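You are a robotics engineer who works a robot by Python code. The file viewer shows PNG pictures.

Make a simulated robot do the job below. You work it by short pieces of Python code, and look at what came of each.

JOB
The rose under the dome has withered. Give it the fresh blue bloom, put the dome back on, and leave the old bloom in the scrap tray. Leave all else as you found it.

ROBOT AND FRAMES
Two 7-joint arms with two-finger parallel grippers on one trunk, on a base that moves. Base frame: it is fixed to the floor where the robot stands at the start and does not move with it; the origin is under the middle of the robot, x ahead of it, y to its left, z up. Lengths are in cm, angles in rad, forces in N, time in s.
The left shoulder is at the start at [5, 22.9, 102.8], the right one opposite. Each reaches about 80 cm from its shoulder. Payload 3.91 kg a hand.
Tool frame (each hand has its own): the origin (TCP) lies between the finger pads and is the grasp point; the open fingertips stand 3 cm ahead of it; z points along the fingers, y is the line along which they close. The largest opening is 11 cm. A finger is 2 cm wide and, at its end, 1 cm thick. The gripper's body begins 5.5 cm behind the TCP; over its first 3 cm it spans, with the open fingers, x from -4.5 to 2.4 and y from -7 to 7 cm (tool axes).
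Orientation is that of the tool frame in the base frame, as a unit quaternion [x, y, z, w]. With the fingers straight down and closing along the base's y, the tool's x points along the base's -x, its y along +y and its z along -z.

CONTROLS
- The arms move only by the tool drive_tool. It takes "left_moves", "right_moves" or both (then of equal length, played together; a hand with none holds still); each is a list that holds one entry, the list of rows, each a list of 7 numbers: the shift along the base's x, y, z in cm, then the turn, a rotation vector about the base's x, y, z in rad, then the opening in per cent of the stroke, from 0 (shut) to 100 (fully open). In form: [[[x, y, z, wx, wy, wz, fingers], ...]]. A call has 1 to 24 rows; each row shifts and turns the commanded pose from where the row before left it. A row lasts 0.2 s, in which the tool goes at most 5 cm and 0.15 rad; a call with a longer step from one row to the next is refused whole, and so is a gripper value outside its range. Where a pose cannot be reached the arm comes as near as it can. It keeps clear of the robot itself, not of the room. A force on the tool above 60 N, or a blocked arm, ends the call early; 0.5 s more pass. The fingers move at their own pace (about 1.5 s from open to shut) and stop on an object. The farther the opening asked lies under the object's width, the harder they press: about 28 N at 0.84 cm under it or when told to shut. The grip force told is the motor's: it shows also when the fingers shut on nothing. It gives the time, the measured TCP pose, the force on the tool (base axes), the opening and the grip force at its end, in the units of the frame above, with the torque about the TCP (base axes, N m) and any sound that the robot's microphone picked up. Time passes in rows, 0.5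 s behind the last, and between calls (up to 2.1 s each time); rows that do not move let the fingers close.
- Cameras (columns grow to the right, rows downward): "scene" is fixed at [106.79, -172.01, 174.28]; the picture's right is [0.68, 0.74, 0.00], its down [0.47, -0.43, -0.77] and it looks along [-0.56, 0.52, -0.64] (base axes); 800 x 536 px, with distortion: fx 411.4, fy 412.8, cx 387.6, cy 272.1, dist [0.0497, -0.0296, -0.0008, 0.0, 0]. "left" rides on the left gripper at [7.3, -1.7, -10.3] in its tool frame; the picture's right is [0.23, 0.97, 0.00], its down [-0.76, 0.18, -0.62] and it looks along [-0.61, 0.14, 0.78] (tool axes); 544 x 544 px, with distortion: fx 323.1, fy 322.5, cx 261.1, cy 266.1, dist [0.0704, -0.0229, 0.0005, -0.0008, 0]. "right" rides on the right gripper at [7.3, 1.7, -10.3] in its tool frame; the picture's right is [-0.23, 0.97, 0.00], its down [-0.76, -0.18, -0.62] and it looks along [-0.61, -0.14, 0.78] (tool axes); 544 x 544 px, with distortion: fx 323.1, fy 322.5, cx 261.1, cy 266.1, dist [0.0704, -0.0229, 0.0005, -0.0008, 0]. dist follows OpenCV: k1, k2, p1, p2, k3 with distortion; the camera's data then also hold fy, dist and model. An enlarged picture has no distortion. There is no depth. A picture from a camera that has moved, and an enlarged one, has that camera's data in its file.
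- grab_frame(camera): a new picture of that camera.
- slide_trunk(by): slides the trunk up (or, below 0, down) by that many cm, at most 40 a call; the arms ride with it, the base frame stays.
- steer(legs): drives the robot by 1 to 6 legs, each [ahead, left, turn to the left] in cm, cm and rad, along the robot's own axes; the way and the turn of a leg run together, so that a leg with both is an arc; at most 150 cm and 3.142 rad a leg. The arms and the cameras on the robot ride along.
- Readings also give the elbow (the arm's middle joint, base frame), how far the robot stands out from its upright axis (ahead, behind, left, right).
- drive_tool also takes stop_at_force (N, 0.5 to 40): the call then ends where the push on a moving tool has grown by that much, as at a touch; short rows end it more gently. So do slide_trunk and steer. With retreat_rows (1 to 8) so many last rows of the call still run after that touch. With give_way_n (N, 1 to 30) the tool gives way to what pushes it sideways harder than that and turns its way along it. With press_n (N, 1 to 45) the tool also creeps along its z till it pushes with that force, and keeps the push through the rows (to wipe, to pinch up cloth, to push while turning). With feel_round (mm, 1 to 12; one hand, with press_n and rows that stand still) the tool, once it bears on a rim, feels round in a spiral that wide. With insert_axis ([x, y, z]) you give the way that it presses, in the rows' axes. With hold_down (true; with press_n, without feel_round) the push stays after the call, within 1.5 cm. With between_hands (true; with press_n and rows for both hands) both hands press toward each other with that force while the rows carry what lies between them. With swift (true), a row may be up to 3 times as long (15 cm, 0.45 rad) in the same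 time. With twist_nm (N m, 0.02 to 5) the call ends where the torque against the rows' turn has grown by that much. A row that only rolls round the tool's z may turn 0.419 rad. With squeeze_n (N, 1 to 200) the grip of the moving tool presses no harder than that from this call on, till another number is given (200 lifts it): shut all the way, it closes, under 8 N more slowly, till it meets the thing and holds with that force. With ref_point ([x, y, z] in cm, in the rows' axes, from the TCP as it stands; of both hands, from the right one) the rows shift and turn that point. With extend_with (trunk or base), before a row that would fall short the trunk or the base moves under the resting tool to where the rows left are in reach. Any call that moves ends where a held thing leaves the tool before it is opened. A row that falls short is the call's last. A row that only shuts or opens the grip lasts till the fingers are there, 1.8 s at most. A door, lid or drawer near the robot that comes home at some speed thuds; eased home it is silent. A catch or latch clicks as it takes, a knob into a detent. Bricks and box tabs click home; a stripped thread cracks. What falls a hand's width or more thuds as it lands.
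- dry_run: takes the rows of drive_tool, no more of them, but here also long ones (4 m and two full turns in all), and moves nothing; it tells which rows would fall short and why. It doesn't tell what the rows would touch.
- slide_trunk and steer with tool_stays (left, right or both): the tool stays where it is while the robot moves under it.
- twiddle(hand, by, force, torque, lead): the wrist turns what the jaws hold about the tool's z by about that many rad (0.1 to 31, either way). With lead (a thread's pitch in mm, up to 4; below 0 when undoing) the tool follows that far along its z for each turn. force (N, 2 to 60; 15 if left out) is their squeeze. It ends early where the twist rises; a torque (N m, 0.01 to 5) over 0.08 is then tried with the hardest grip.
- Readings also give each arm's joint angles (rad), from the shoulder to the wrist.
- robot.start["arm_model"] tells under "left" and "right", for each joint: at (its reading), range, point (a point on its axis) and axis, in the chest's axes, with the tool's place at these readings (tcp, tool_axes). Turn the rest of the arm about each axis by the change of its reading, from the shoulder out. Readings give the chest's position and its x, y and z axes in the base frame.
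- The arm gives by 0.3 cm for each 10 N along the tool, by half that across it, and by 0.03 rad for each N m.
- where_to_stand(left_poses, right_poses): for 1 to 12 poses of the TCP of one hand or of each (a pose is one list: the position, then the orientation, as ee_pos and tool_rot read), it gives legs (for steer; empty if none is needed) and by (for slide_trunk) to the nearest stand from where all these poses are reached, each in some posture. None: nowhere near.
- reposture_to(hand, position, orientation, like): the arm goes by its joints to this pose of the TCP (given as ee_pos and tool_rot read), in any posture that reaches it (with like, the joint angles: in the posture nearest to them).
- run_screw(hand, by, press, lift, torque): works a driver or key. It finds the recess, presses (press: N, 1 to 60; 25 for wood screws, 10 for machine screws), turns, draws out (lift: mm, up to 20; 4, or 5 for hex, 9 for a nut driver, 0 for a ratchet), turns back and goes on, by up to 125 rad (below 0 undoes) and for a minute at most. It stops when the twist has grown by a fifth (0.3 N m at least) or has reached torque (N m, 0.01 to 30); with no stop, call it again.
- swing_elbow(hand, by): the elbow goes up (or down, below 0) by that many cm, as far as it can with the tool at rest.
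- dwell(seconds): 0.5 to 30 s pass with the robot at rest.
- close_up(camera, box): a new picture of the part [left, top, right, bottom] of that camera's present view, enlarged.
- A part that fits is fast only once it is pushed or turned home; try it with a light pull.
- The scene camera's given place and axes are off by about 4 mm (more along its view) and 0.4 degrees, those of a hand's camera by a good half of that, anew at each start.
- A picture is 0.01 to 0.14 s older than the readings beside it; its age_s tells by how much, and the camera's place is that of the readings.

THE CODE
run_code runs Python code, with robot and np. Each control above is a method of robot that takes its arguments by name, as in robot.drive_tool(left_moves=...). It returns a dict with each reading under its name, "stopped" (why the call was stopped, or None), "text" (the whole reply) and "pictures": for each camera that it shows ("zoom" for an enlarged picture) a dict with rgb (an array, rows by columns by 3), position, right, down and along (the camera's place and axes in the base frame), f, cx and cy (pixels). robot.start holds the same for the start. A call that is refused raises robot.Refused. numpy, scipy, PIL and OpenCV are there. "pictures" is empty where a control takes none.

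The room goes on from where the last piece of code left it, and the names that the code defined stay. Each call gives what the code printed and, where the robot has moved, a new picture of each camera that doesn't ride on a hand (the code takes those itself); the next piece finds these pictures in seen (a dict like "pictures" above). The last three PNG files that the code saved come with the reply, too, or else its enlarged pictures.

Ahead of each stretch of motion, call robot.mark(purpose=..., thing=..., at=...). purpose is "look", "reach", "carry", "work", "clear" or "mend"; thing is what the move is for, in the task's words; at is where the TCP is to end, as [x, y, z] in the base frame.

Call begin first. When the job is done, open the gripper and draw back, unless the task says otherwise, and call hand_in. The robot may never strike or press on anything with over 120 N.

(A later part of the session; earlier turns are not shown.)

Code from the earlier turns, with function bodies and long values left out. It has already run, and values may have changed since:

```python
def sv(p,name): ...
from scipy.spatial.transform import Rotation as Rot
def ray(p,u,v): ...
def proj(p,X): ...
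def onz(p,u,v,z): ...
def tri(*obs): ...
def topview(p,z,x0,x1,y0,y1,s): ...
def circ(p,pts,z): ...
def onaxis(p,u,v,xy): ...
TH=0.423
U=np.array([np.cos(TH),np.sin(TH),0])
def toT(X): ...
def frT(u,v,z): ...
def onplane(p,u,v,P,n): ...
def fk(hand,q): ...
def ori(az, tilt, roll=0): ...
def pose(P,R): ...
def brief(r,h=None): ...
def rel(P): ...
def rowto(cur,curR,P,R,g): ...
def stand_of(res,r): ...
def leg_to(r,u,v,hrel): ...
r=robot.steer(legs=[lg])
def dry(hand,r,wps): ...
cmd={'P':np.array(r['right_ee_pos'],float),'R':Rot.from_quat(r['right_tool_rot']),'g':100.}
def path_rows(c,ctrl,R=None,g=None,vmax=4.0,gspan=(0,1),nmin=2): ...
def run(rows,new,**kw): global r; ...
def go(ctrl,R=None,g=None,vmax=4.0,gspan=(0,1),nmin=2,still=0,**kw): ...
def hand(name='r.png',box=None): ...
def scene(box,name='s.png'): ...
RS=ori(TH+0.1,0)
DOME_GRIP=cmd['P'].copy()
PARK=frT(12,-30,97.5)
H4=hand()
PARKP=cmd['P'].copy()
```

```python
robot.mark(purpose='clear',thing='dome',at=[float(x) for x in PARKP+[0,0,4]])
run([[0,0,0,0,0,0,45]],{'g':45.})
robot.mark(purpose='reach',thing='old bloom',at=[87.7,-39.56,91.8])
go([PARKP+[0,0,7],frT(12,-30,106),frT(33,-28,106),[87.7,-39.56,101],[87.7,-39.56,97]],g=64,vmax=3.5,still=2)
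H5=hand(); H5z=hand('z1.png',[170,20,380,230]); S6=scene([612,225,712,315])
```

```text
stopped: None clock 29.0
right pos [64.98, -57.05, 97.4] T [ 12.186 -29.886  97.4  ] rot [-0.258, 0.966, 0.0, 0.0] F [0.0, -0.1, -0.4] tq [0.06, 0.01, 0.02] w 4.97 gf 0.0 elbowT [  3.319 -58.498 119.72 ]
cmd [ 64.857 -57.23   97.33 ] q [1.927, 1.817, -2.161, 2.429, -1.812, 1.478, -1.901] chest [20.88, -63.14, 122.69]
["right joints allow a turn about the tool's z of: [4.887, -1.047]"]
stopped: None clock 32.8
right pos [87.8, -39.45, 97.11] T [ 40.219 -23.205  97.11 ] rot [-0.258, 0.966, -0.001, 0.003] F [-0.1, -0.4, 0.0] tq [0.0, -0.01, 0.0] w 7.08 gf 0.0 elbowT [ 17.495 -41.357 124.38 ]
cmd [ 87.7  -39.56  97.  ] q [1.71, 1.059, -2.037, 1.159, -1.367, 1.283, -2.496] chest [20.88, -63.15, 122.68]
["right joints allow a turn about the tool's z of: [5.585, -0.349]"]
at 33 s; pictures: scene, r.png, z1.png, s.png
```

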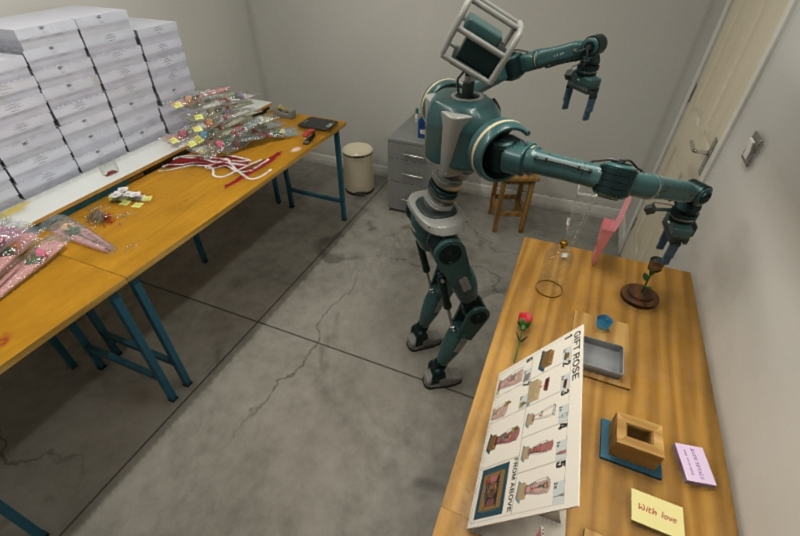

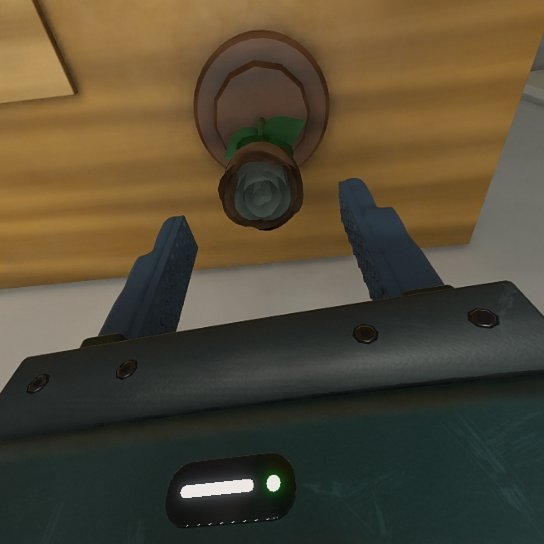

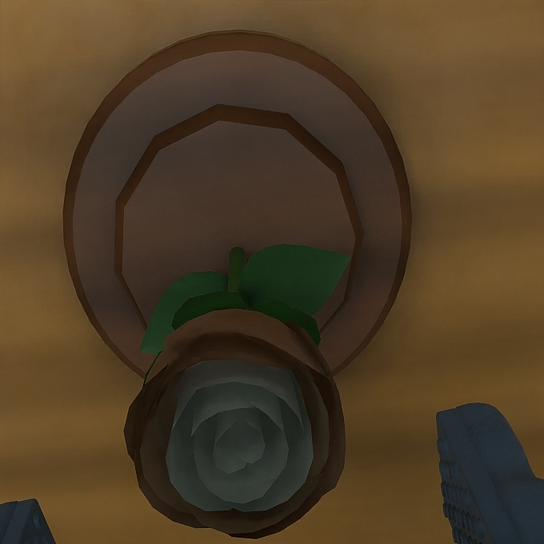

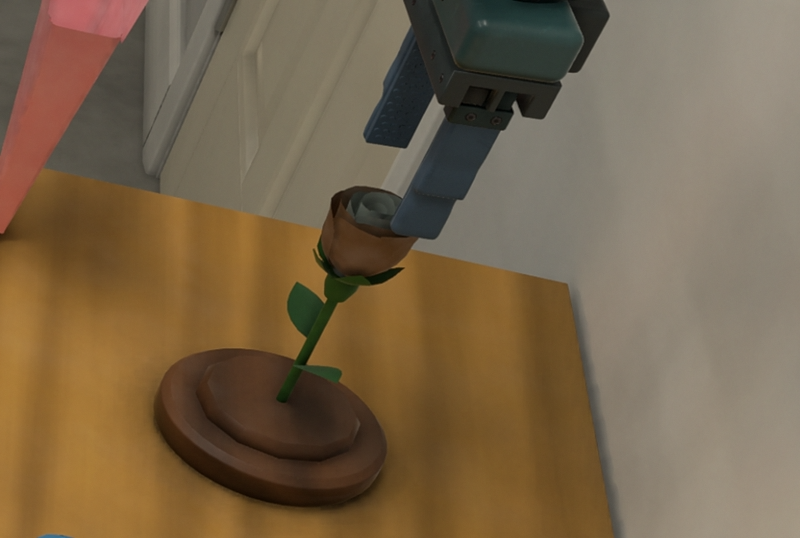

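```python
print(onaxis(H5z,238,450,[87.8,-39.5]), onaxis(H5z,237,254,[87.8,-39.5]))
robot.mark(purpose='reach',thing='old bloom',at=[87.7,-39.58,91.8])
rows,new,Q=path_rows(cmd,[[87.7,-39.58,91.8]],g=56,vmax=2)
rows+=[[0,0,0,0,0,0,0]]*4; new['g']=0.
run(rows,new,squeeze_n=14)
H6=hand(); S7=scene([612,225,712,315]); H6z=hand('z1.png',[130,30,430,330])
```

```text
(array([ 87.83 , -39.598,  92.437]), np.float64(0.10258216055815468)) (array([ 87.834, -39.613,  78.758]), np.float64(0.11773941567702745))
stopped: None clock 35.6
right pos [87.72, -39.51, 91.88] T [ 40.122 -23.227  91.88 ] rot [-0.258, 0.966, -0.001, 0.002] F [-0.5, -0.2, -0.4] tq [0.04, -0.01, 0.02] w 4.53 gf 13.6 elbowT [ 18.012 -40.087 121.82 ]
cmd [ 87.7  -39.58  91.8 ] q [1.583, 1.021, -2.032, 1.1, -1.351, 1.176, -2.517] chest [20.88, -63.14, 122.69]
["right joints allow a turn about the tool's z of: [5.585, -0.349]"]
at 36 s; pictures: scene, r.png, s.png, z1.png
```

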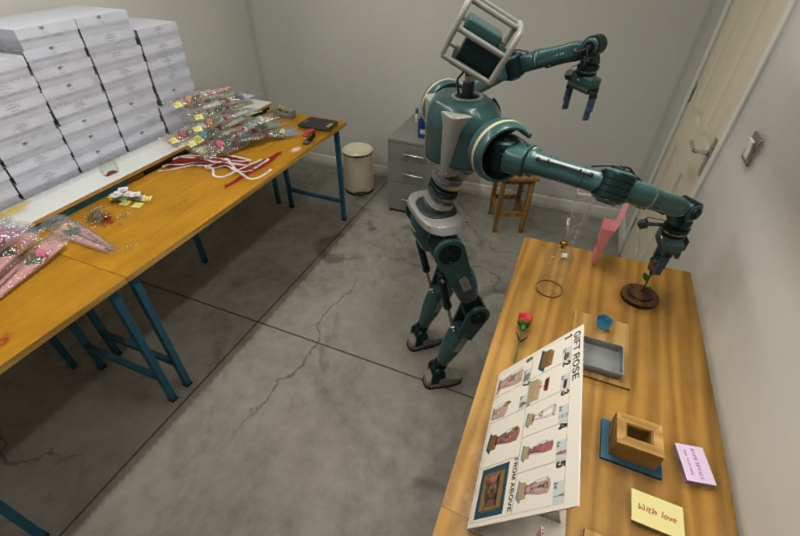

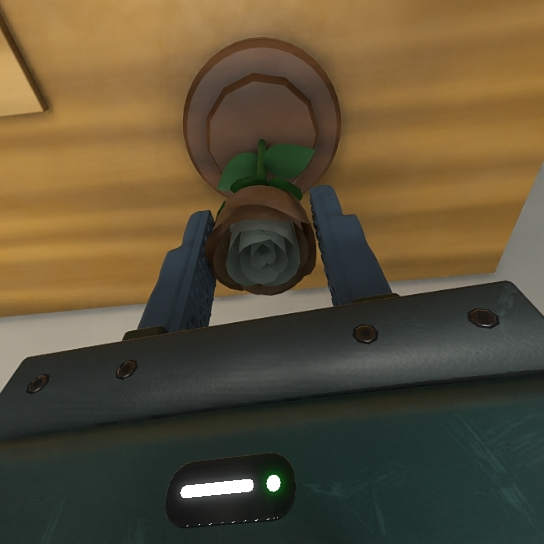

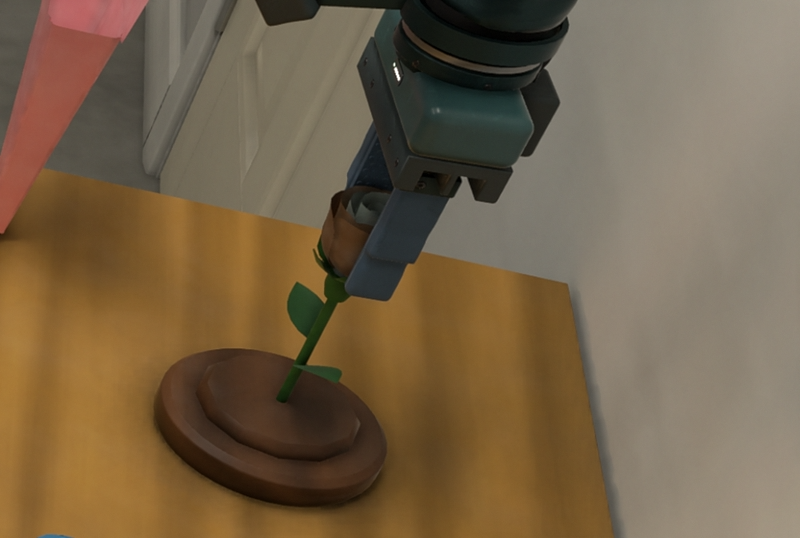

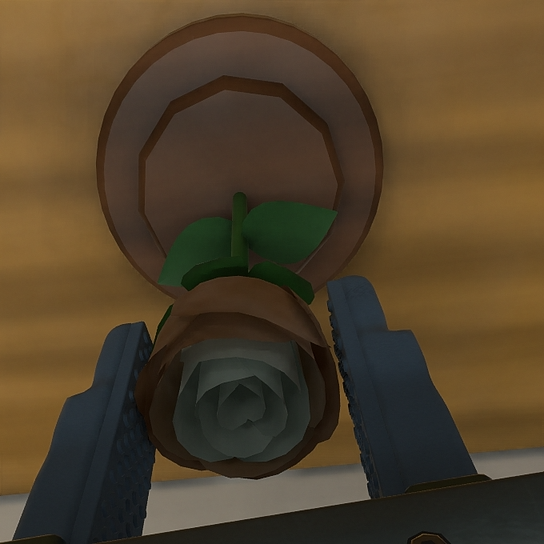

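```python
OLD_GRIP=cmd['P'].copy()
robot.mark(purpose='work',thing='old bloom',at=[87.7,-39.58,95.5])
run([[0,0,0.14,0,0,0,0]]*5+[[0]*7]*3,{'P':cmd['P']+[0,0,0.7]})
H7z=hand('z1.png',[130,30,430,330]); S8=scene([612,225,712,315])
```

```text
stopped: None clock 37.3
right pos [87.84, -39.51, 92.28] T [ 40.231 -23.276  92.28 ] rot [-0.258, 0.966, -0.001, 0.002] F [0.4, 0.6, -5.7] tq [-0.01, -0.04, -0.02] w 4.53 gf 13.2 elbowT [ 17.77  -40.088 122.55 ]
cmd [ 87.7  -39.58  92.5 ] q [1.613, 1.018, -2.068, 1.1, -1.332, 1.173, -2.522] chest [20.94, -63.12, 122.71]
["right joints allow a turn about the tool's z of: [5.585, -0.349]"]
at 37 s; pictures: scene, z1.png, s.png
```

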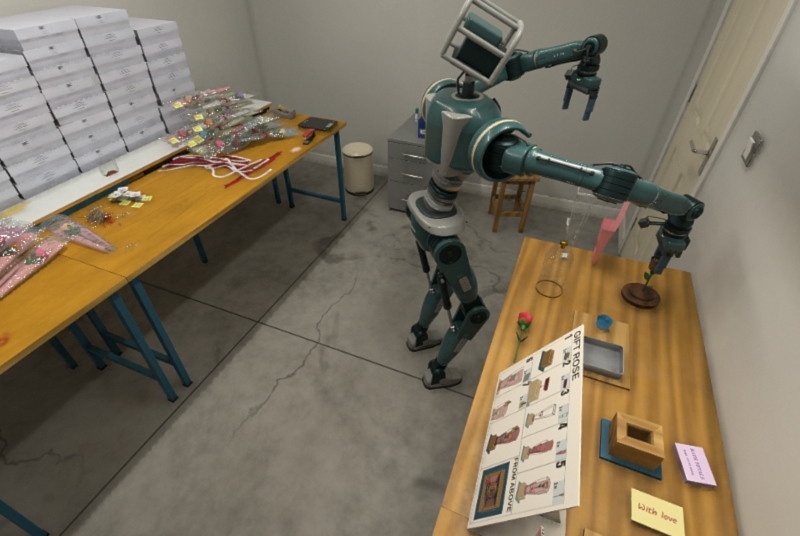

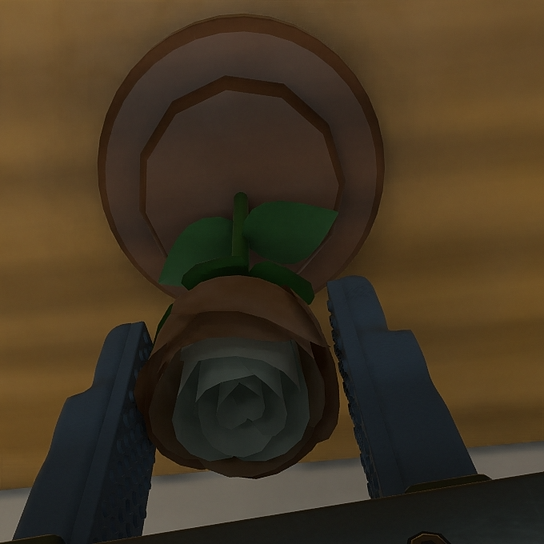

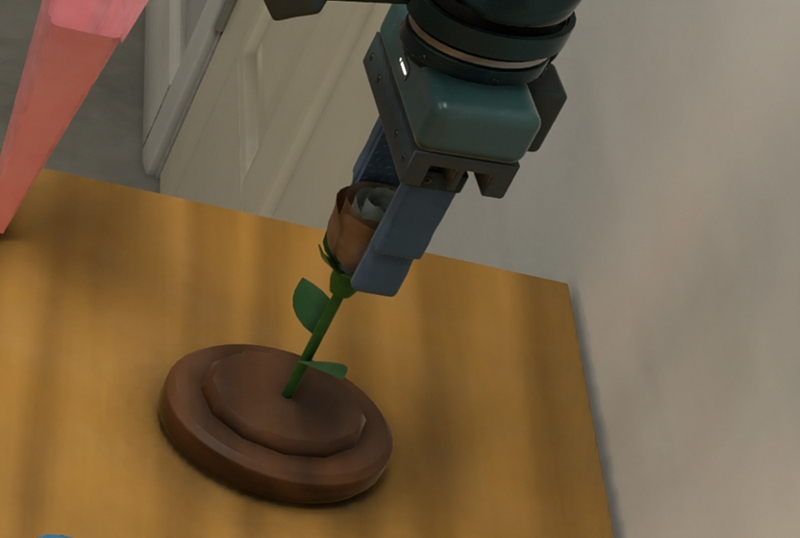

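```python
robot.mark(purpose='work',thing='old bloom',at=[87.7,-39.58,92.0])
run([[0,0,-0.2,0,0,0,0]]*3+[[0]*7]*2,{'P':cmd['P']+[0,0,-0.6]})
S9a=scene([612,225,712,315],None)
if abs(r['right_contact_force'][2])<2.5:
    try:
        rows=[[0,0,0,0,0,0,0]]*2+[[0,0,0,0,0,0.055,0]]*6
        run(rows,{'R':Rot.from_rotvec([0,0,0.33])*cmd['R']},press_n=3,insert_axis=[0,0,1])
    except robot.Refused as e: print('refused',e)
H8z=hand('z1.png',[130,30,430,330]); S9=scene([612,225,712,315])
```

```text
stopped: None clock 38.4
right pos [87.93, -39.5, 91.94] T [ 40.317 -23.304  91.94 ] rot [-0.258, 0.966, -0.002, 0.002] F [-1.3, 0.3, -1.0] tq [-0.03, 0.04, 0.0] w 4.53 gf 13.7 elbowT [ 18.062 -39.781 122.37 ]
cmd [ 87.7  -39.58  91.9 ] q [1.602, 1.012, -2.066, 1.093, -1.33, 1.166, -2.524] chest [20.88, -63.13, 122.72]
["right joints allow a turn about the tool's z of: [5.585, -0.349]"]
stopped: None clock 40.8
right pos [87.76, -39.56, 92.15] T [ 40.138 -23.289  92.15 ] rot [-0.418, 0.908, -0.002, 0.0] F [-0.2, 0.1, 0.3] tq [-0.02, -0.02, 0.07] w 4.3 gf 13.6 elbowT [ 17.947 -39.915 122.19 ]
cmd [ 87.7  -39.58  91.9 ] q [1.588, 1.019, -2.037, 1.094, -1.349, 1.18, -2.862] chest [20.89, -63.14, 122.72]
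["right joints allow a turn about the tool's z of: [5.934, 0.0]"]
at 41 s; pictures: scene, z1.png, s.png
```

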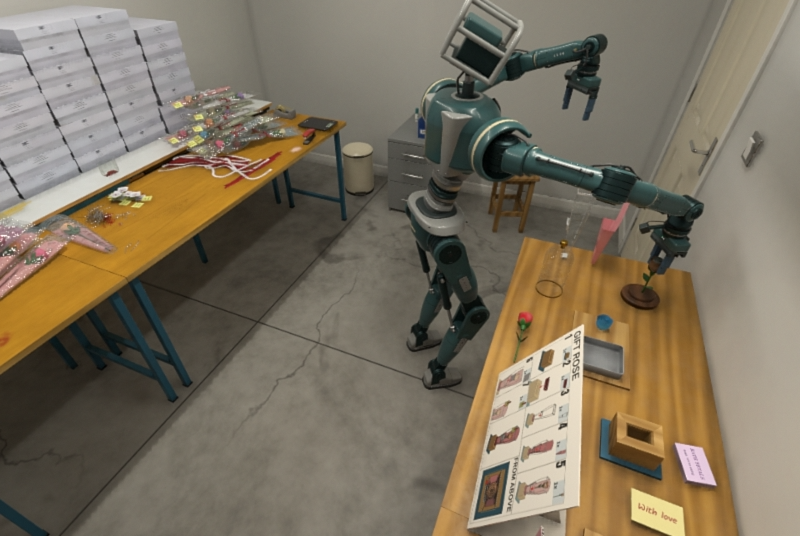

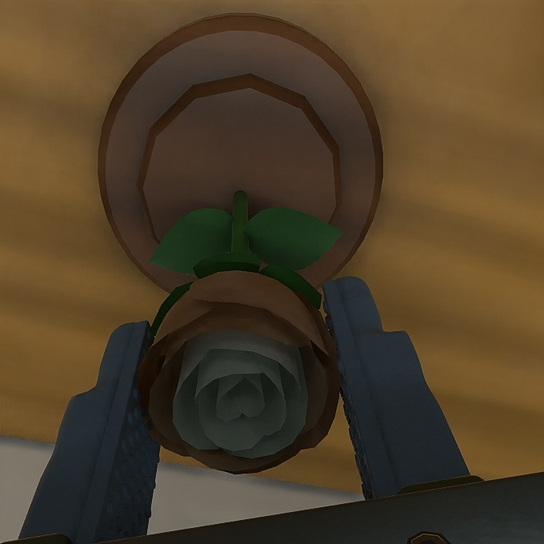

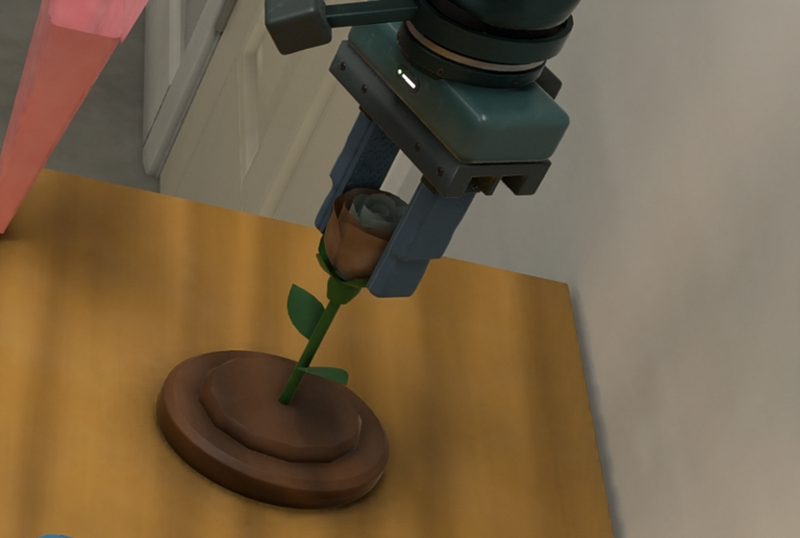

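```python
cmd['P']=np.array([87.7,-39.58,92.1])
def tipto(Ptip,R,d=3): return np.array(Ptip)-R.apply([0,0,d])
for az in (-0.2,-0.5,0.1):
  for tilt in (0.7,0.9):
    R=ori(TH+az,tilt); a=np.array([np.cos(az),np.sin(az)])
    X=np.array([11,-26.5]); tip=frT(*(X-3*a),79.2)
    print('hold',az,tilt,dry('left',r,[(frT(-2,-12,105),R),(tipto(tip,R),R)]))
for az in (-0.1,-0.5):
  for tilt in (0.5,0.9):
    R=ori(TH+az,tilt)
    print('dome',az,tilt,dry('left',r,[(frT(0,-15,112),R),(tipto(frT(12.2,-30,95.4),R,1.6),R),(tipto(frT(12,-41,95.4),R,1.6),R)]))
```

```text
hold -0.2 0.7 left hand would fall short: row 2 (row 2: the arm would meet the robot's body; short by 26.3 cm and 0.0 rad; no clear posture reaches the last pose from here; it does with the base -7.1 cm ahead and -7.1 to the left; it does with the tool turned by [-0.105, -0.209, -0.122] rad about the base axes; with extend_with the robot looks for a place from which the rows are in reach)
hold -0.2 0.9 left hand would fall short: row 1, 2 (row 1: the arm would meet the robot's body; short by 2.2 cm and 0.087 rad; no clear posture reaches the last pose from here; it does with the base -7.1 cm ahead and -7.1 to the left; it does with the tool turned by [-0.157, -0.035, -0.209] rad about the base axes; with extend_with the robot looks for a place from which the rows are in reach)
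hold -0.5 0.7 every row is in reach
hold -0.5 0.9 left hand would fall short: row 2 (row 2: joint 5 at its end (1 is at the shoulder); short by 16.9 cm and 0.0 rad; another posture of the arm reaches the last pose; with extend_with the robot looks for a place from which the rows are in reach)
hold 0.1 0.7 left hand would fall short: row 1, 2 (row 1: the arm would meet the robot's body; short by 2.8 cm and 0.07 rad; no clear posture reaches the last pose from here; it does with the base -7.1 cm ahead and -7.1 to the left; with extend_with the robot looks for a place from which the rows are in reach)
hold 0.1 0.9 left hand would fall short: row 1, 2 (row 1: the arm would meet the robot's body; short by 5.3 cm and 0.175 rad; no clear posture reaches the last pose from here; it does with the base -7.1 cm ahead and -7.1 to the left; it does with the tool turned by [-0.279, -0.157, -0.401] rad about the base axes; with extend_with the robot looks for a place from which the rows are in reach)
dome -0.1 0.5 left hand would fall short: row 1, 2, 3 (row 1: the arm would meet the robot's body; short by 2.2 cm and 0.07 rad; no clear posture reaches the last pose from here; it does with the base -21.2 cm ahead and -21.2 to the left; with extend_with the robot looks for a place from which the rows are in reach)
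dome -0.1 0.9 left hand would fall short: row 1, 2, 3 (row 1: the arm would meet the robot's body; short by 4.0 cm and 0.14 rad; no clear posture reaches the last pose from here; it does with the base -21.2 cm ahead and -21.2 to the left; with extend_with the robot looks for a place from which the rows are in reach)
dome -0.5 0.5 left hand would fall short: row 2, 3 (row 2: joint 2 at its end (1 is at the shoulder); short by 11.1 cm and 0.0 rad; no clear posture reaches the last pose from here; it does with the base -21.2 cm ahead and -21.2 to the left; with extend_with the robot looks for a place from which the rows are in reach)
dome -0.5 0.9 left hand would fall short: row 2, 3 (row 2: the arm would meet the robot's body; short by 3.5 cm and 0.0 rad; no clear posture reaches the last pose from here; it does with the base -14.1 cm ahead and -14.1 to the left; with extend_with the robot looks for a place from which the rows are in reach)
at 41 s; pictures: scene
```

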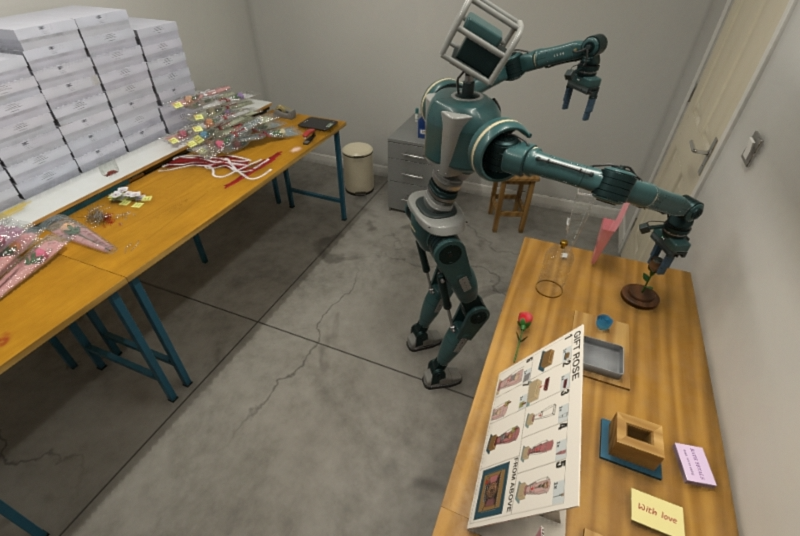

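```python
S10=scene([505,170,690,315])
P2=frT(43.5,-41,97.4)
wps=[(cmd['P']+[0,0,6],RS),(PARKP+[0,0,5],RS),(PARKP,RS),(frT(28,-34,105),RS),(P2,RS),(P2+[0,0,5],RS),(OLD_GRIP+[0,0,8],RS),(OLD_GRIP,RS),(frT(11,-27,92.6),ori(TH+0.45,0)),(frT(11,-27,96),ori(TH+0.45,0)),(frT(28.6,-58,88),ori(TH-0.5,0)),(frT(28.6,-58,80.5),ori(TH-0.5,0)),(frT(28.6,-58,87),ori(TH-0.5,0)),(frT(28.6,-44,87),ori(TH-0.2,0)),(frT(28.6,-44,80),ori(TH-0.2,0)),(frT(11,-27,96),ori(TH+0.45,0)),(frT(11,-27,92),ori(TH+0.45,0)),(OLD_GRIP,RS),(P2+[0,0,5],RS),(P2+[0,0,19.5],RS),(DOME_GRIP+[0,0,17.5],RS)]
print(dry('right',r,wps))
for X in ([11,-27],[10,-26.5],[9,-27]):
 for az,tilt in ((-0.5,0.7),(-0.6,0.7),(-0.6,0.8),(-0.7,0.8),(-0.7,0.7)):
    R=ori(TH+az,tilt); a=np.array([np.cos(az),np.sin(az)])
    tip=frT(*(np.array(X)-2.3*a),79.2)
    print(X,az,tilt,dry('left',r,[(tipto(tip,R,7)+[0,0,1],R),(tipto(tip,R)-[0,0,1],R)])[:120])
```

```text
every row is in reach
[11, -27] -0.5 0.7 left hand would fall short: row 2 (row 2: the arm would meet the robot's body; short by 3.4 cm and 0.0 rad; another post
[11, -27] -0.6 0.7 left hand would fall short: row 2 (row 2: the arm would meet the robot's body; short by 1.4 cm and 0.0 rad; another post
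[11, -27] -0.6 0.8 every row is in reach
[11, -27] -0.7 0.8 every row is in reach
[11, -27] -0.7 0.7 left hand would fall short: row 2 (row 2: the arm would meet the robot's body; short by 0.4 cm and 0.0 rad; another post
[10, -26.5] -0.5 0.7 left hand would fall short: row 2 (row 2: the arm would meet the robot's body; short by 1.6 cm and 0.0 rad; another post
[10, -26.5] -0.6 0.7 every row is in reach
[10, -26.5] -0.6 0.8 every row is in reach
[10, -26.5] -0.7 0.8 every row is in reach
[10, -26.5] -0.7 0.7 every row is in reach
[9, -27] -0.5 0.7 left hand would fall short: row 2 (row 2: the arm would meet the robot's body; short by 1.5 cm and 0.0 rad; another post
[9, -27] -0.6 0.7 every row is in reach
[9, -27] -0.6 0.8 left hand would fall short: row 2 (row 2: joint 5 at its end (1 is at the shoulder); short by 3.9 cm and 0.0 rad; anothe
[9, -27] -0.7 0.8 every row is in reach
[9, -27] -0.7 0.7 every row is in reach
at 41 s; pictures: scene, s.png
```

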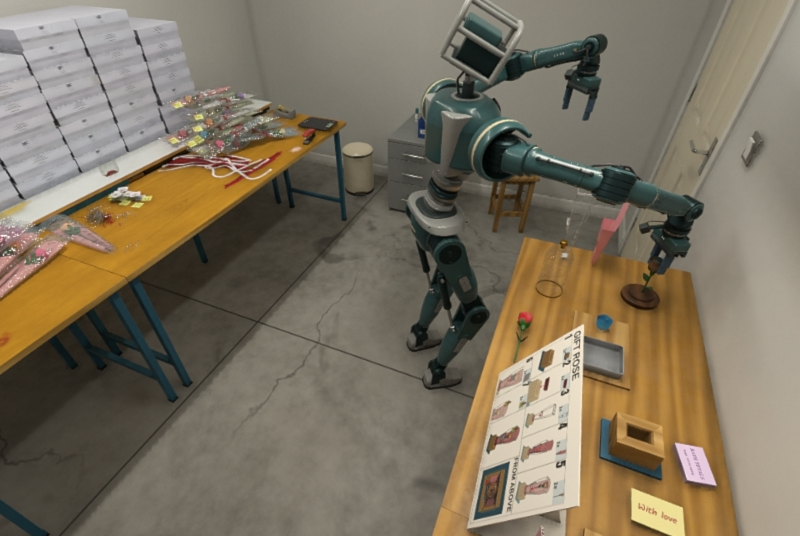

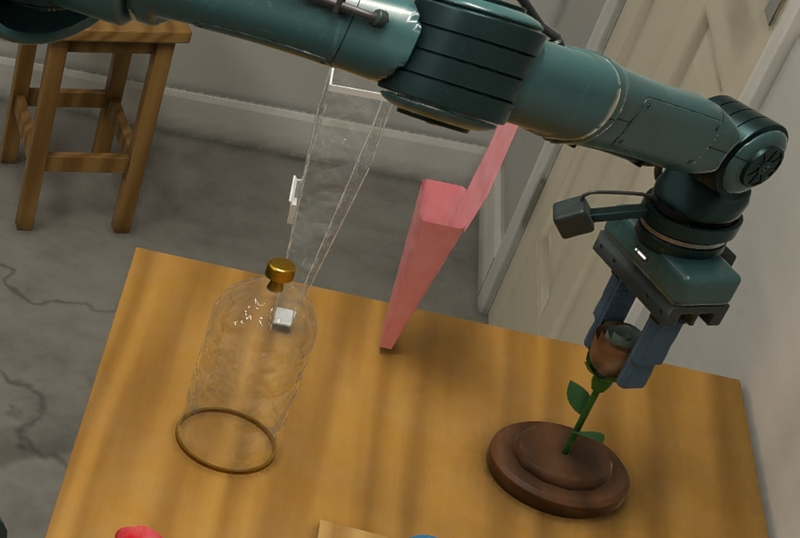

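```python
robot.mark(purpose='mend',thing='dome',at=[float(x) for x in PARKP])
run([[0,0,0,0,0,0,58]],{'g':58.})
go([cmd['P']+[0,0,9],frT(36,-26,106),frT(12,-30,107),PARKP+[0,0,9],PARKP+[0,0,0.05]],R=RS,g=45,gspan=(0.4,0.7),vmax=3.5)
H9z=hand('z1.png',[150,30,400,330]); S11=scene([505,170,690,315])
```

```text
stopped: None clock 41.6
right pos [87.76, -39.57, 92.15] T [ 40.133 -23.298  92.15 ] rot [-0.415, 0.91, -0.002, 0.001] F [-0.5, -0.1, 0.6] tq [-0.01, -0.01, 0.0] w 6.41 gf 0.0 elbowT [ 17.947 -39.915 122.19 ]
cmd [ 87.7  -39.58  92.1 ] q [1.588, 1.018, -2.035, 1.093, -1.347, 1.18, -2.854] chest [20.88, -63.14, 122.72]
["right joints allow a turn about the tool's z of: [5.934, 0.0]"]
stopped: None clock 45.5
right pos [65.02, -57.25, 99.42] T [ 12.14  -30.085  99.42 ] rot [-0.262, 0.965, 0.025, 0.007] F [3.5, -11.9, 53.0] tq [1.43, 0.52, 0.17] w 4.88 gf 0.0 elbowT [  1.949 -59.472 119.7  ]
cmd [ 64.857 -57.23   97.38 ] q [1.918, 1.866, -2.072, 2.447, -1.768, 1.489, -1.95] chest [20.6, -63.31, 122.79]
["right joints allow a turn about the tool's z of: [4.887, -1.047]"]
at 46 s; pictures: scene, z1.png, s.png
```

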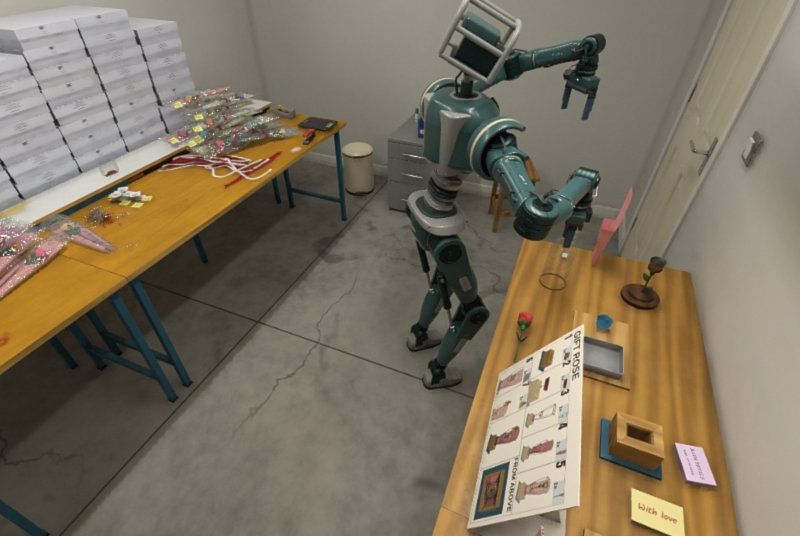

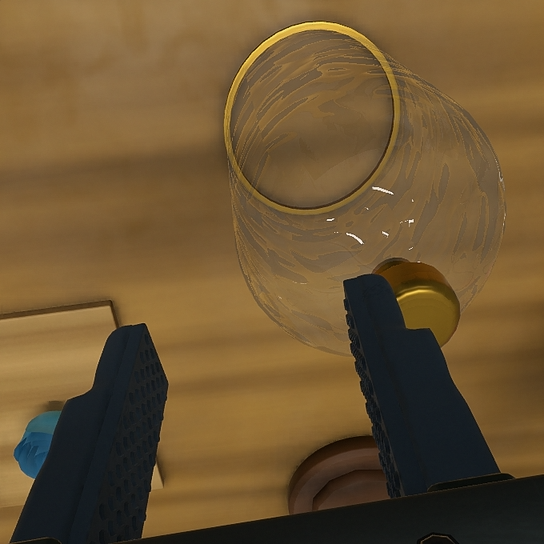

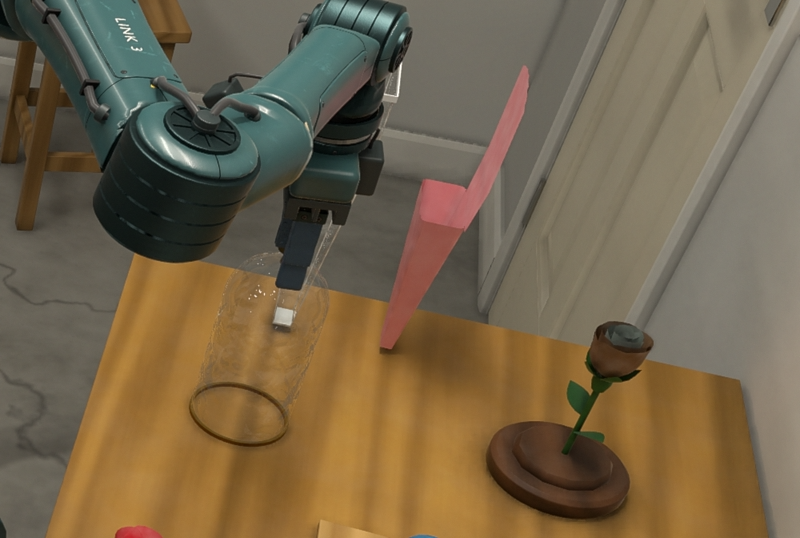

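```python
print(r['text'])
ring=[(229,120),(250,62),(320,25),(375,50),(396,110),(372,178),(305,211),(250,185)]
c,e=circ(H9z,ring,76.1); print('ring',toT([*c[:2],0]),c[2],e)
print('knob',toT(onz(H9z,418,322,96.0)))
c1,e=circ(S11,[(190,408),(205,386),(230,383),(270,396),(287,422),(270,441),(245,443),(205,429)],75.5); print(toT([*c1[:2],0]),c1[2],e)
c0,e=circ(S10,[(177,434),(192,412),(217,409),(257,422),(275,448),(258,468),(232,470),(192,456)],75.5); print(toT([*c0[:2],0]),c0[2],e)
S12=scene([525,215,595,300],'z2.png'); H9=hand()
```

```text
clock: 45.5
left_ee_pos: [39.19, -18.96, 123.86]
left_tool_rot: [-0.528, 0.849, 0.0, 0.003]
left_contact_force: [0.2, -0.2, 0.5]
left_torque: [0.01, 0.0, -0.02]
left_grip_width: 11.0
left_grip_force: 0.1
left_joint angles: [1.859, 0.211, -1.347, 1.278, -1.37, 1.916, -2.007]
left_elbow: [11.44, -20.1, 131.9]
right_ee_pos: [65.02, -57.25, 99.42]
right_tool_rot: [-0.262, 0.965, 0.025, 0.007]
right_contact_force: [3.5, -11.9, 53.0]
right_torque: [1.43, 0.52, 0.17]
right_grip_width: 4.88
right_grip_force: 0.0
right_joint angles: [1.918, 1.866, -2.072, 2.447, -1.768, 1.489, -1.95]
right_elbow: [67.79, -88.23, 119.7]
right joints allow a turn about the tool's z of: [4.887, -1.047]
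trunk travel left (down, up): [-44.7, 5.6]
robot x, y, heading: [20.67, -62.9, 1.116]
stands out: [52.1, 29.5, 34.5, 59.5]
chest position: [20.6, -63.31, 122.79]
chest axes: [[0.4429, 0.8966, 0.0036], [-0.8966, 0.4429, -0.0022], [-0.0036, -0.0023, 1.0]]
stops so far: 1
ring [ 12.659 -25.544   0.   ] 4.347564517835232 0.03928956118412508
knob [ 12.837 -25.5    96.   ]
[ 13.607 -24.758   0.   ] 4.524215804733922 0.0798880990670856
[ 12.932 -29.23    0.   ] 4.450936753190011 0.09893666109336241
at 46 s; pictures: z2.png, r.png
```

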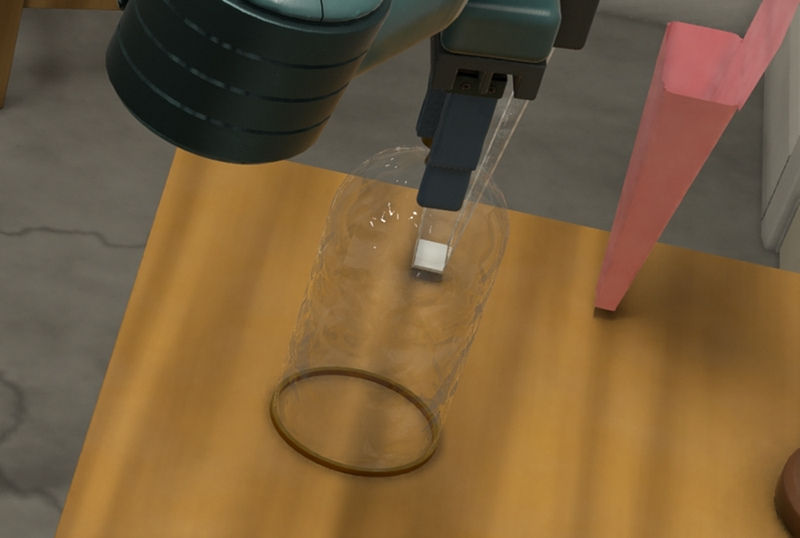

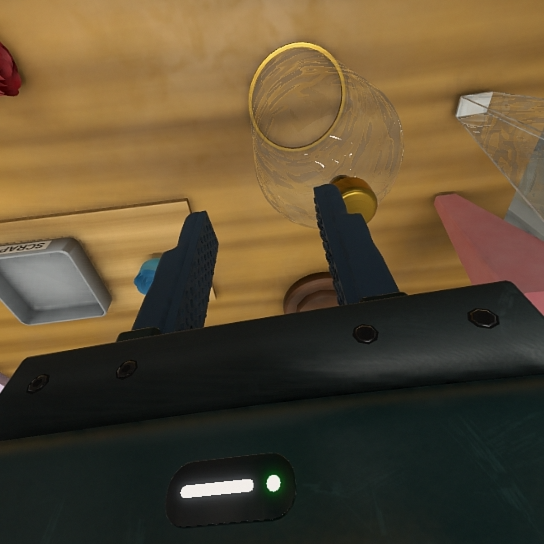

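```python
c_={'P':np.array([87.7,-39.58,92.1]),'R':ori(TH+0.43,0),'g':58.}
rows_,_,Q=path_rows(c_,[c_['P']+[0,0,9],frT(36,-26,106),frT(12,-30,107),PARKP+[0,0,9],PARKP+[0,0,0.05]],R=RS,g=45,gspan=(0.4,0.7),vmax=3.5)
print(np.array([toT(q) for q in Q]))
robot.mark(purpose='mend',thing='dome',at=[float(x) for x in frT(12.55,-25.55,97.4)])
go([cmd['P']+[0,0,3.2]],vmax=0.9)
H10=hand(); H10z=hand('z1.png',[200,20,450,270]); S13=scene([505,170,690,315])
```

```text
[[ 40.075 -23.283  92.1  ]
 [ 40.072 -23.285  92.466]
 [ 40.027 -23.31   93.506]
 [ 39.814 -23.417  95.12 ]
 [ 39.176 -23.683  97.139]
 [ 37.825 -24.16   99.252]
 [ 35.714 -24.805 101.121]
 [ 33.039 -25.536 102.611]
 [ 30.01  -26.293 103.74 ]
 [ 26.788 -27.042 104.547]
 [ 23.499 -27.763 105.053]
 [ 20.254 -28.437 105.243]
 [ 17.171 -29.047 105.036]
 [ 14.452 -29.561 104.214]
 [ 12.665 -29.884 102.466]
 [ 12.104 -29.982 100.417]
 [ 12.008 -29.999  98.787]
 [ 12.    -30.     97.746]
 [ 12.    -30.     97.38 ]]
stopped: None clock 47.0
right pos [65.06, -57.08, 100.67] T [ 12.246 -29.947 100.67 ] rot [-0.258, 0.966, 0.001, 0.0] F [-0.4, 0.1, -0.5] tq [0.03, 0.02, -0.01] w 5.05 gf 0.1 elbowT [  3.231 -58.645 119.59 ]
cmd [ 64.857 -57.23  100.58 ] q [1.955, 1.829, -2.037, 2.449, -1.702, 1.583, -1.909] chest [21.01, -62.99, 122.69]
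["right joints allow a turn about the tool's z of: [4.887, -1.047]"]
at 47 s; pictures: scene, r.png, z1.png, s.png
```

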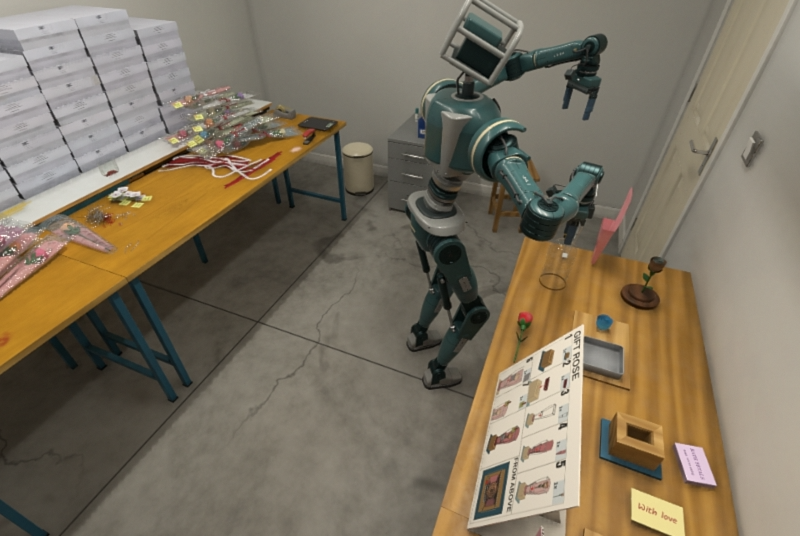

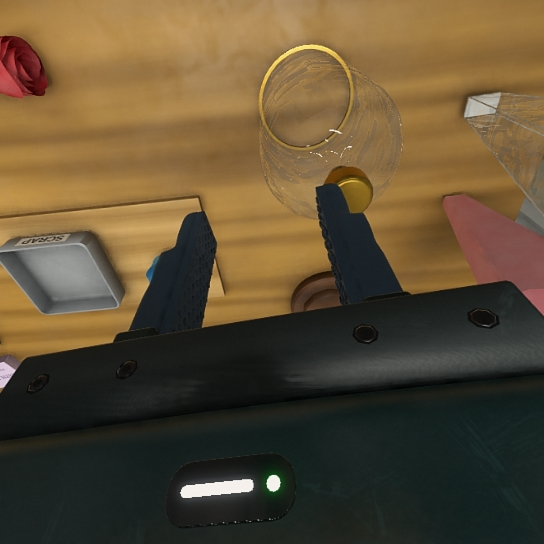

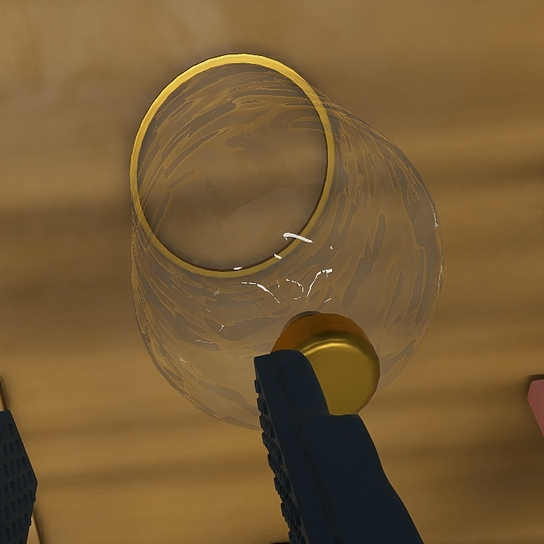

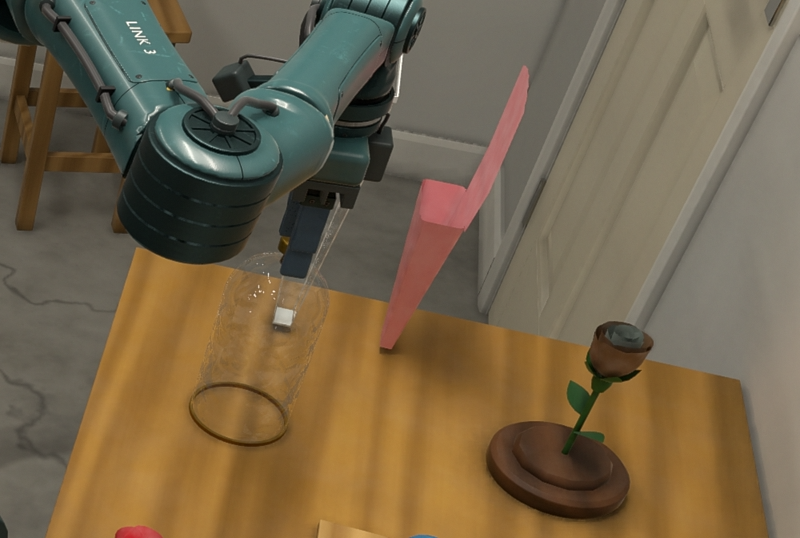

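```python
c,e=circ(H10z,[(136,170),(160,100),(245,58),(305,85),(331,155),(305,232),(228,274),(160,245)],76.1); print('ring',toT([*c[:2],0]),c[2],e)
print('knob',toT(onz(H10z,335,377,96.0)))
c4,e=circ(H4,[(212,105),(225,66),(262,51),(298,66),(312,105),(298,143),(262,159),(225,143)],76.1); print('ring at park',toT([*c4[:2],0]),c4[2],e)
G2=frT(12.62,-25.55,97.4)
robot.mark(purpose='mend',thing='dome',at=[float(x) for x in G2])
go([G2+[0,0,3.6],G2+[0,0,3.4],G2+[0,0,3.0],G2],vmax=1.0,stop_at_force=5)
H11z=hand('z1.png',[150,30,400,330]); S14=scene([505,170,690,315])
```

```text
ring [ 12.693 -25.611   0.   ] 4.375363929177083 0.052433429033390766
knob [ 12.765 -25.407  96.   ]
ring at park [ 11.978 -30.136   0.   ] 4.4115371386081765 0.10759968886805638
stopped: None clock 50.8
right pos [63.79, -52.73, 97.41] T [ 12.874 -25.459  97.41 ] rot [-0.258, 0.966, 0.001, 0.0] F [0.9, -1.0, 0.4] tq [0.0, 0.0, -0.03] w 5.05 gf 0.1 elbowT [  8.755 -54.925 121.81 ]
cmd [ 63.596 -52.918  97.4  ] q [1.855, 1.592, -2.112, 2.382, -1.763, 1.398, -1.744] chest [21.0, -63.0, 122.7]
["right joints allow a turn about the tool's z of: [4.712, -1.222]"]
at 51 s; pictures: scene, z1.png, s.png
```

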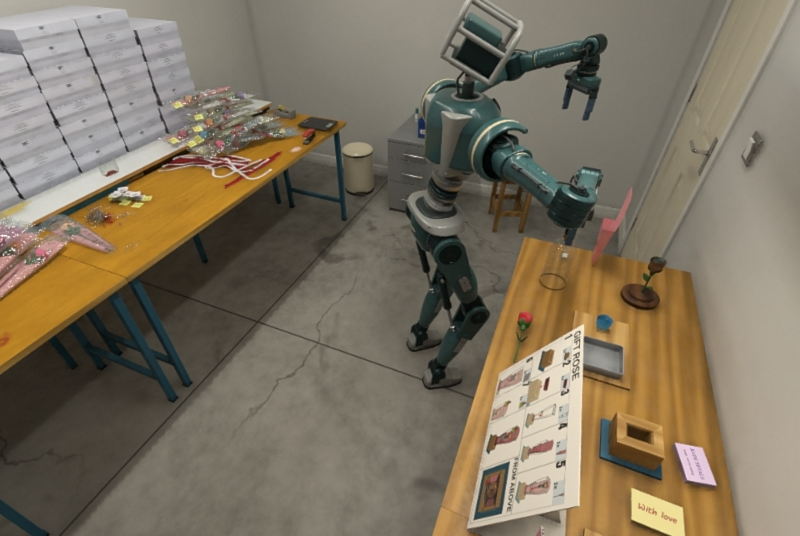

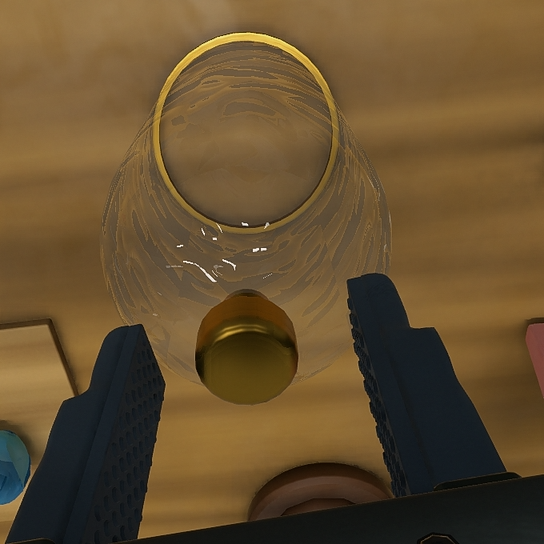

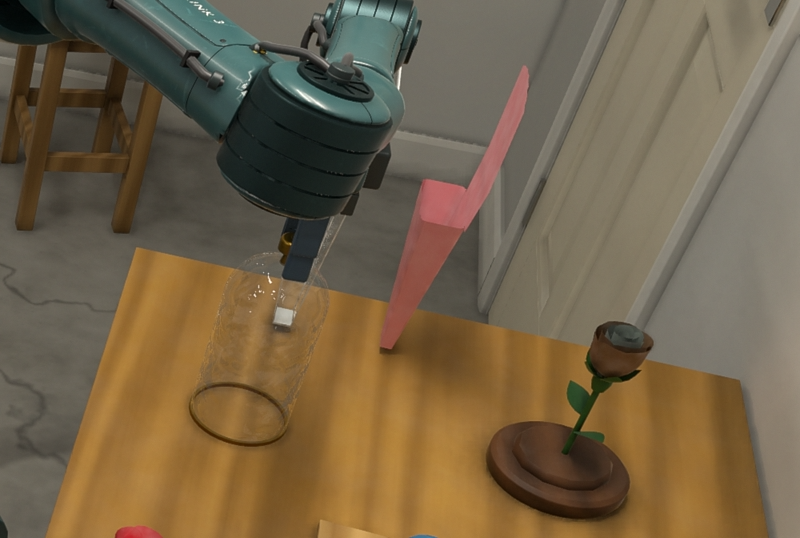

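```python
P2=frT(43.5,-41,97.4)
robot.mark(purpose='mend',thing='dome',at=[float(x) for x in P2])
d=-0.18*U
run([[float(d[0]),float(d[1]),0,0,0,0,35],[0]*7,[0]*7],{'P':cmd['P']+d,'g':0.},squeeze_n=25)
if 2.1<r['right_grip_width']<2.7:
    go([cmd['P']+[0,0,5],frT(22,-33,105),frT(43.5,-41,105),P2+[0,0,1.3]],vmax=2.6)
    run([[0,0,-0.25,0,0,0,0]]*7,{'P':cmd['P']+[0,0,-1.75]},stop_at_force=3)
    cmd['P'][:2]=P2[:2]
H12=hand(); S15=scene([505,170,720,345])
```

```text
stopped: None clock 52.0
right pos [63.68, -52.95, 97.48] T [ 12.683 -25.614  97.48 ] rot [-0.258, 0.966, 0.001, 0.0] F [-1.2, 0.4, -0.4] tq [-0.01, -0.03, 0.02] w 2.28 gf 22.6 elbowT [  8.755 -54.925 121.81 ]
cmd [ 63.432 -52.991  97.4  ] q [1.852, 1.592, -2.112, 2.388, -1.765, 1.398, -1.737] chest [21.0, -63.0, 122.7]
["right joints allow a turn about the tool's z of: [4.712, -1.222]"]
stopped: None clock 56.9
right pos [98.37, -54.25, 98.73] T [ 43.782 -41.04   98.73 ] rot [-0.259, 0.966, 0.001, -0.001] F [-0.1, -0.4, -2.0] tq [-0.01, -0.01, -0.01] w 2.28 gf 22.8 elbowT [ 15.176 -47.288 123.87 ]
cmd [ 98.096 -54.33   98.7  ] q [1.761, 1.265, -2.084, 0.899, -1.314, 1.351, -2.964] chest [21.02, -62.99, 122.71]
["right joints allow a turn about the tool's z of: [5.934, 0.0]"]
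stopped: stopped in row 7 (right hand): the force on the tool changed by as much as was asked; the commanded pose now lies on the row's line, as far along as the tool got clock 58.9
right pos [98.31, -54.34, 97.48] T [ 43.691 -41.097  97.48 ] rot [-0.258, 0.966, 0.002, 0.0] F [1.0, -0.2, 0.6] tq [0.0, 0.0, 0.01] w 2.28 gf 22.7 elbowT [ 15.252 -47.07  123.39 ]
cmd [ 98.31 -54.34  97.48] q [1.719, 1.257, -2.08, 0.883, -1.293, 1.319, -2.974] chest [20.99, -63.0, 122.71]
["right joints allow a turn about the tool's z of: [5.934, 0.0]", "stopped in row 7 (right hand): the force on the tool changed by as much as was asked; the commanded pose now lies on the row's line, as far along as the tool got"]
at 59 s; pictures: scene, r.png, s.png
```

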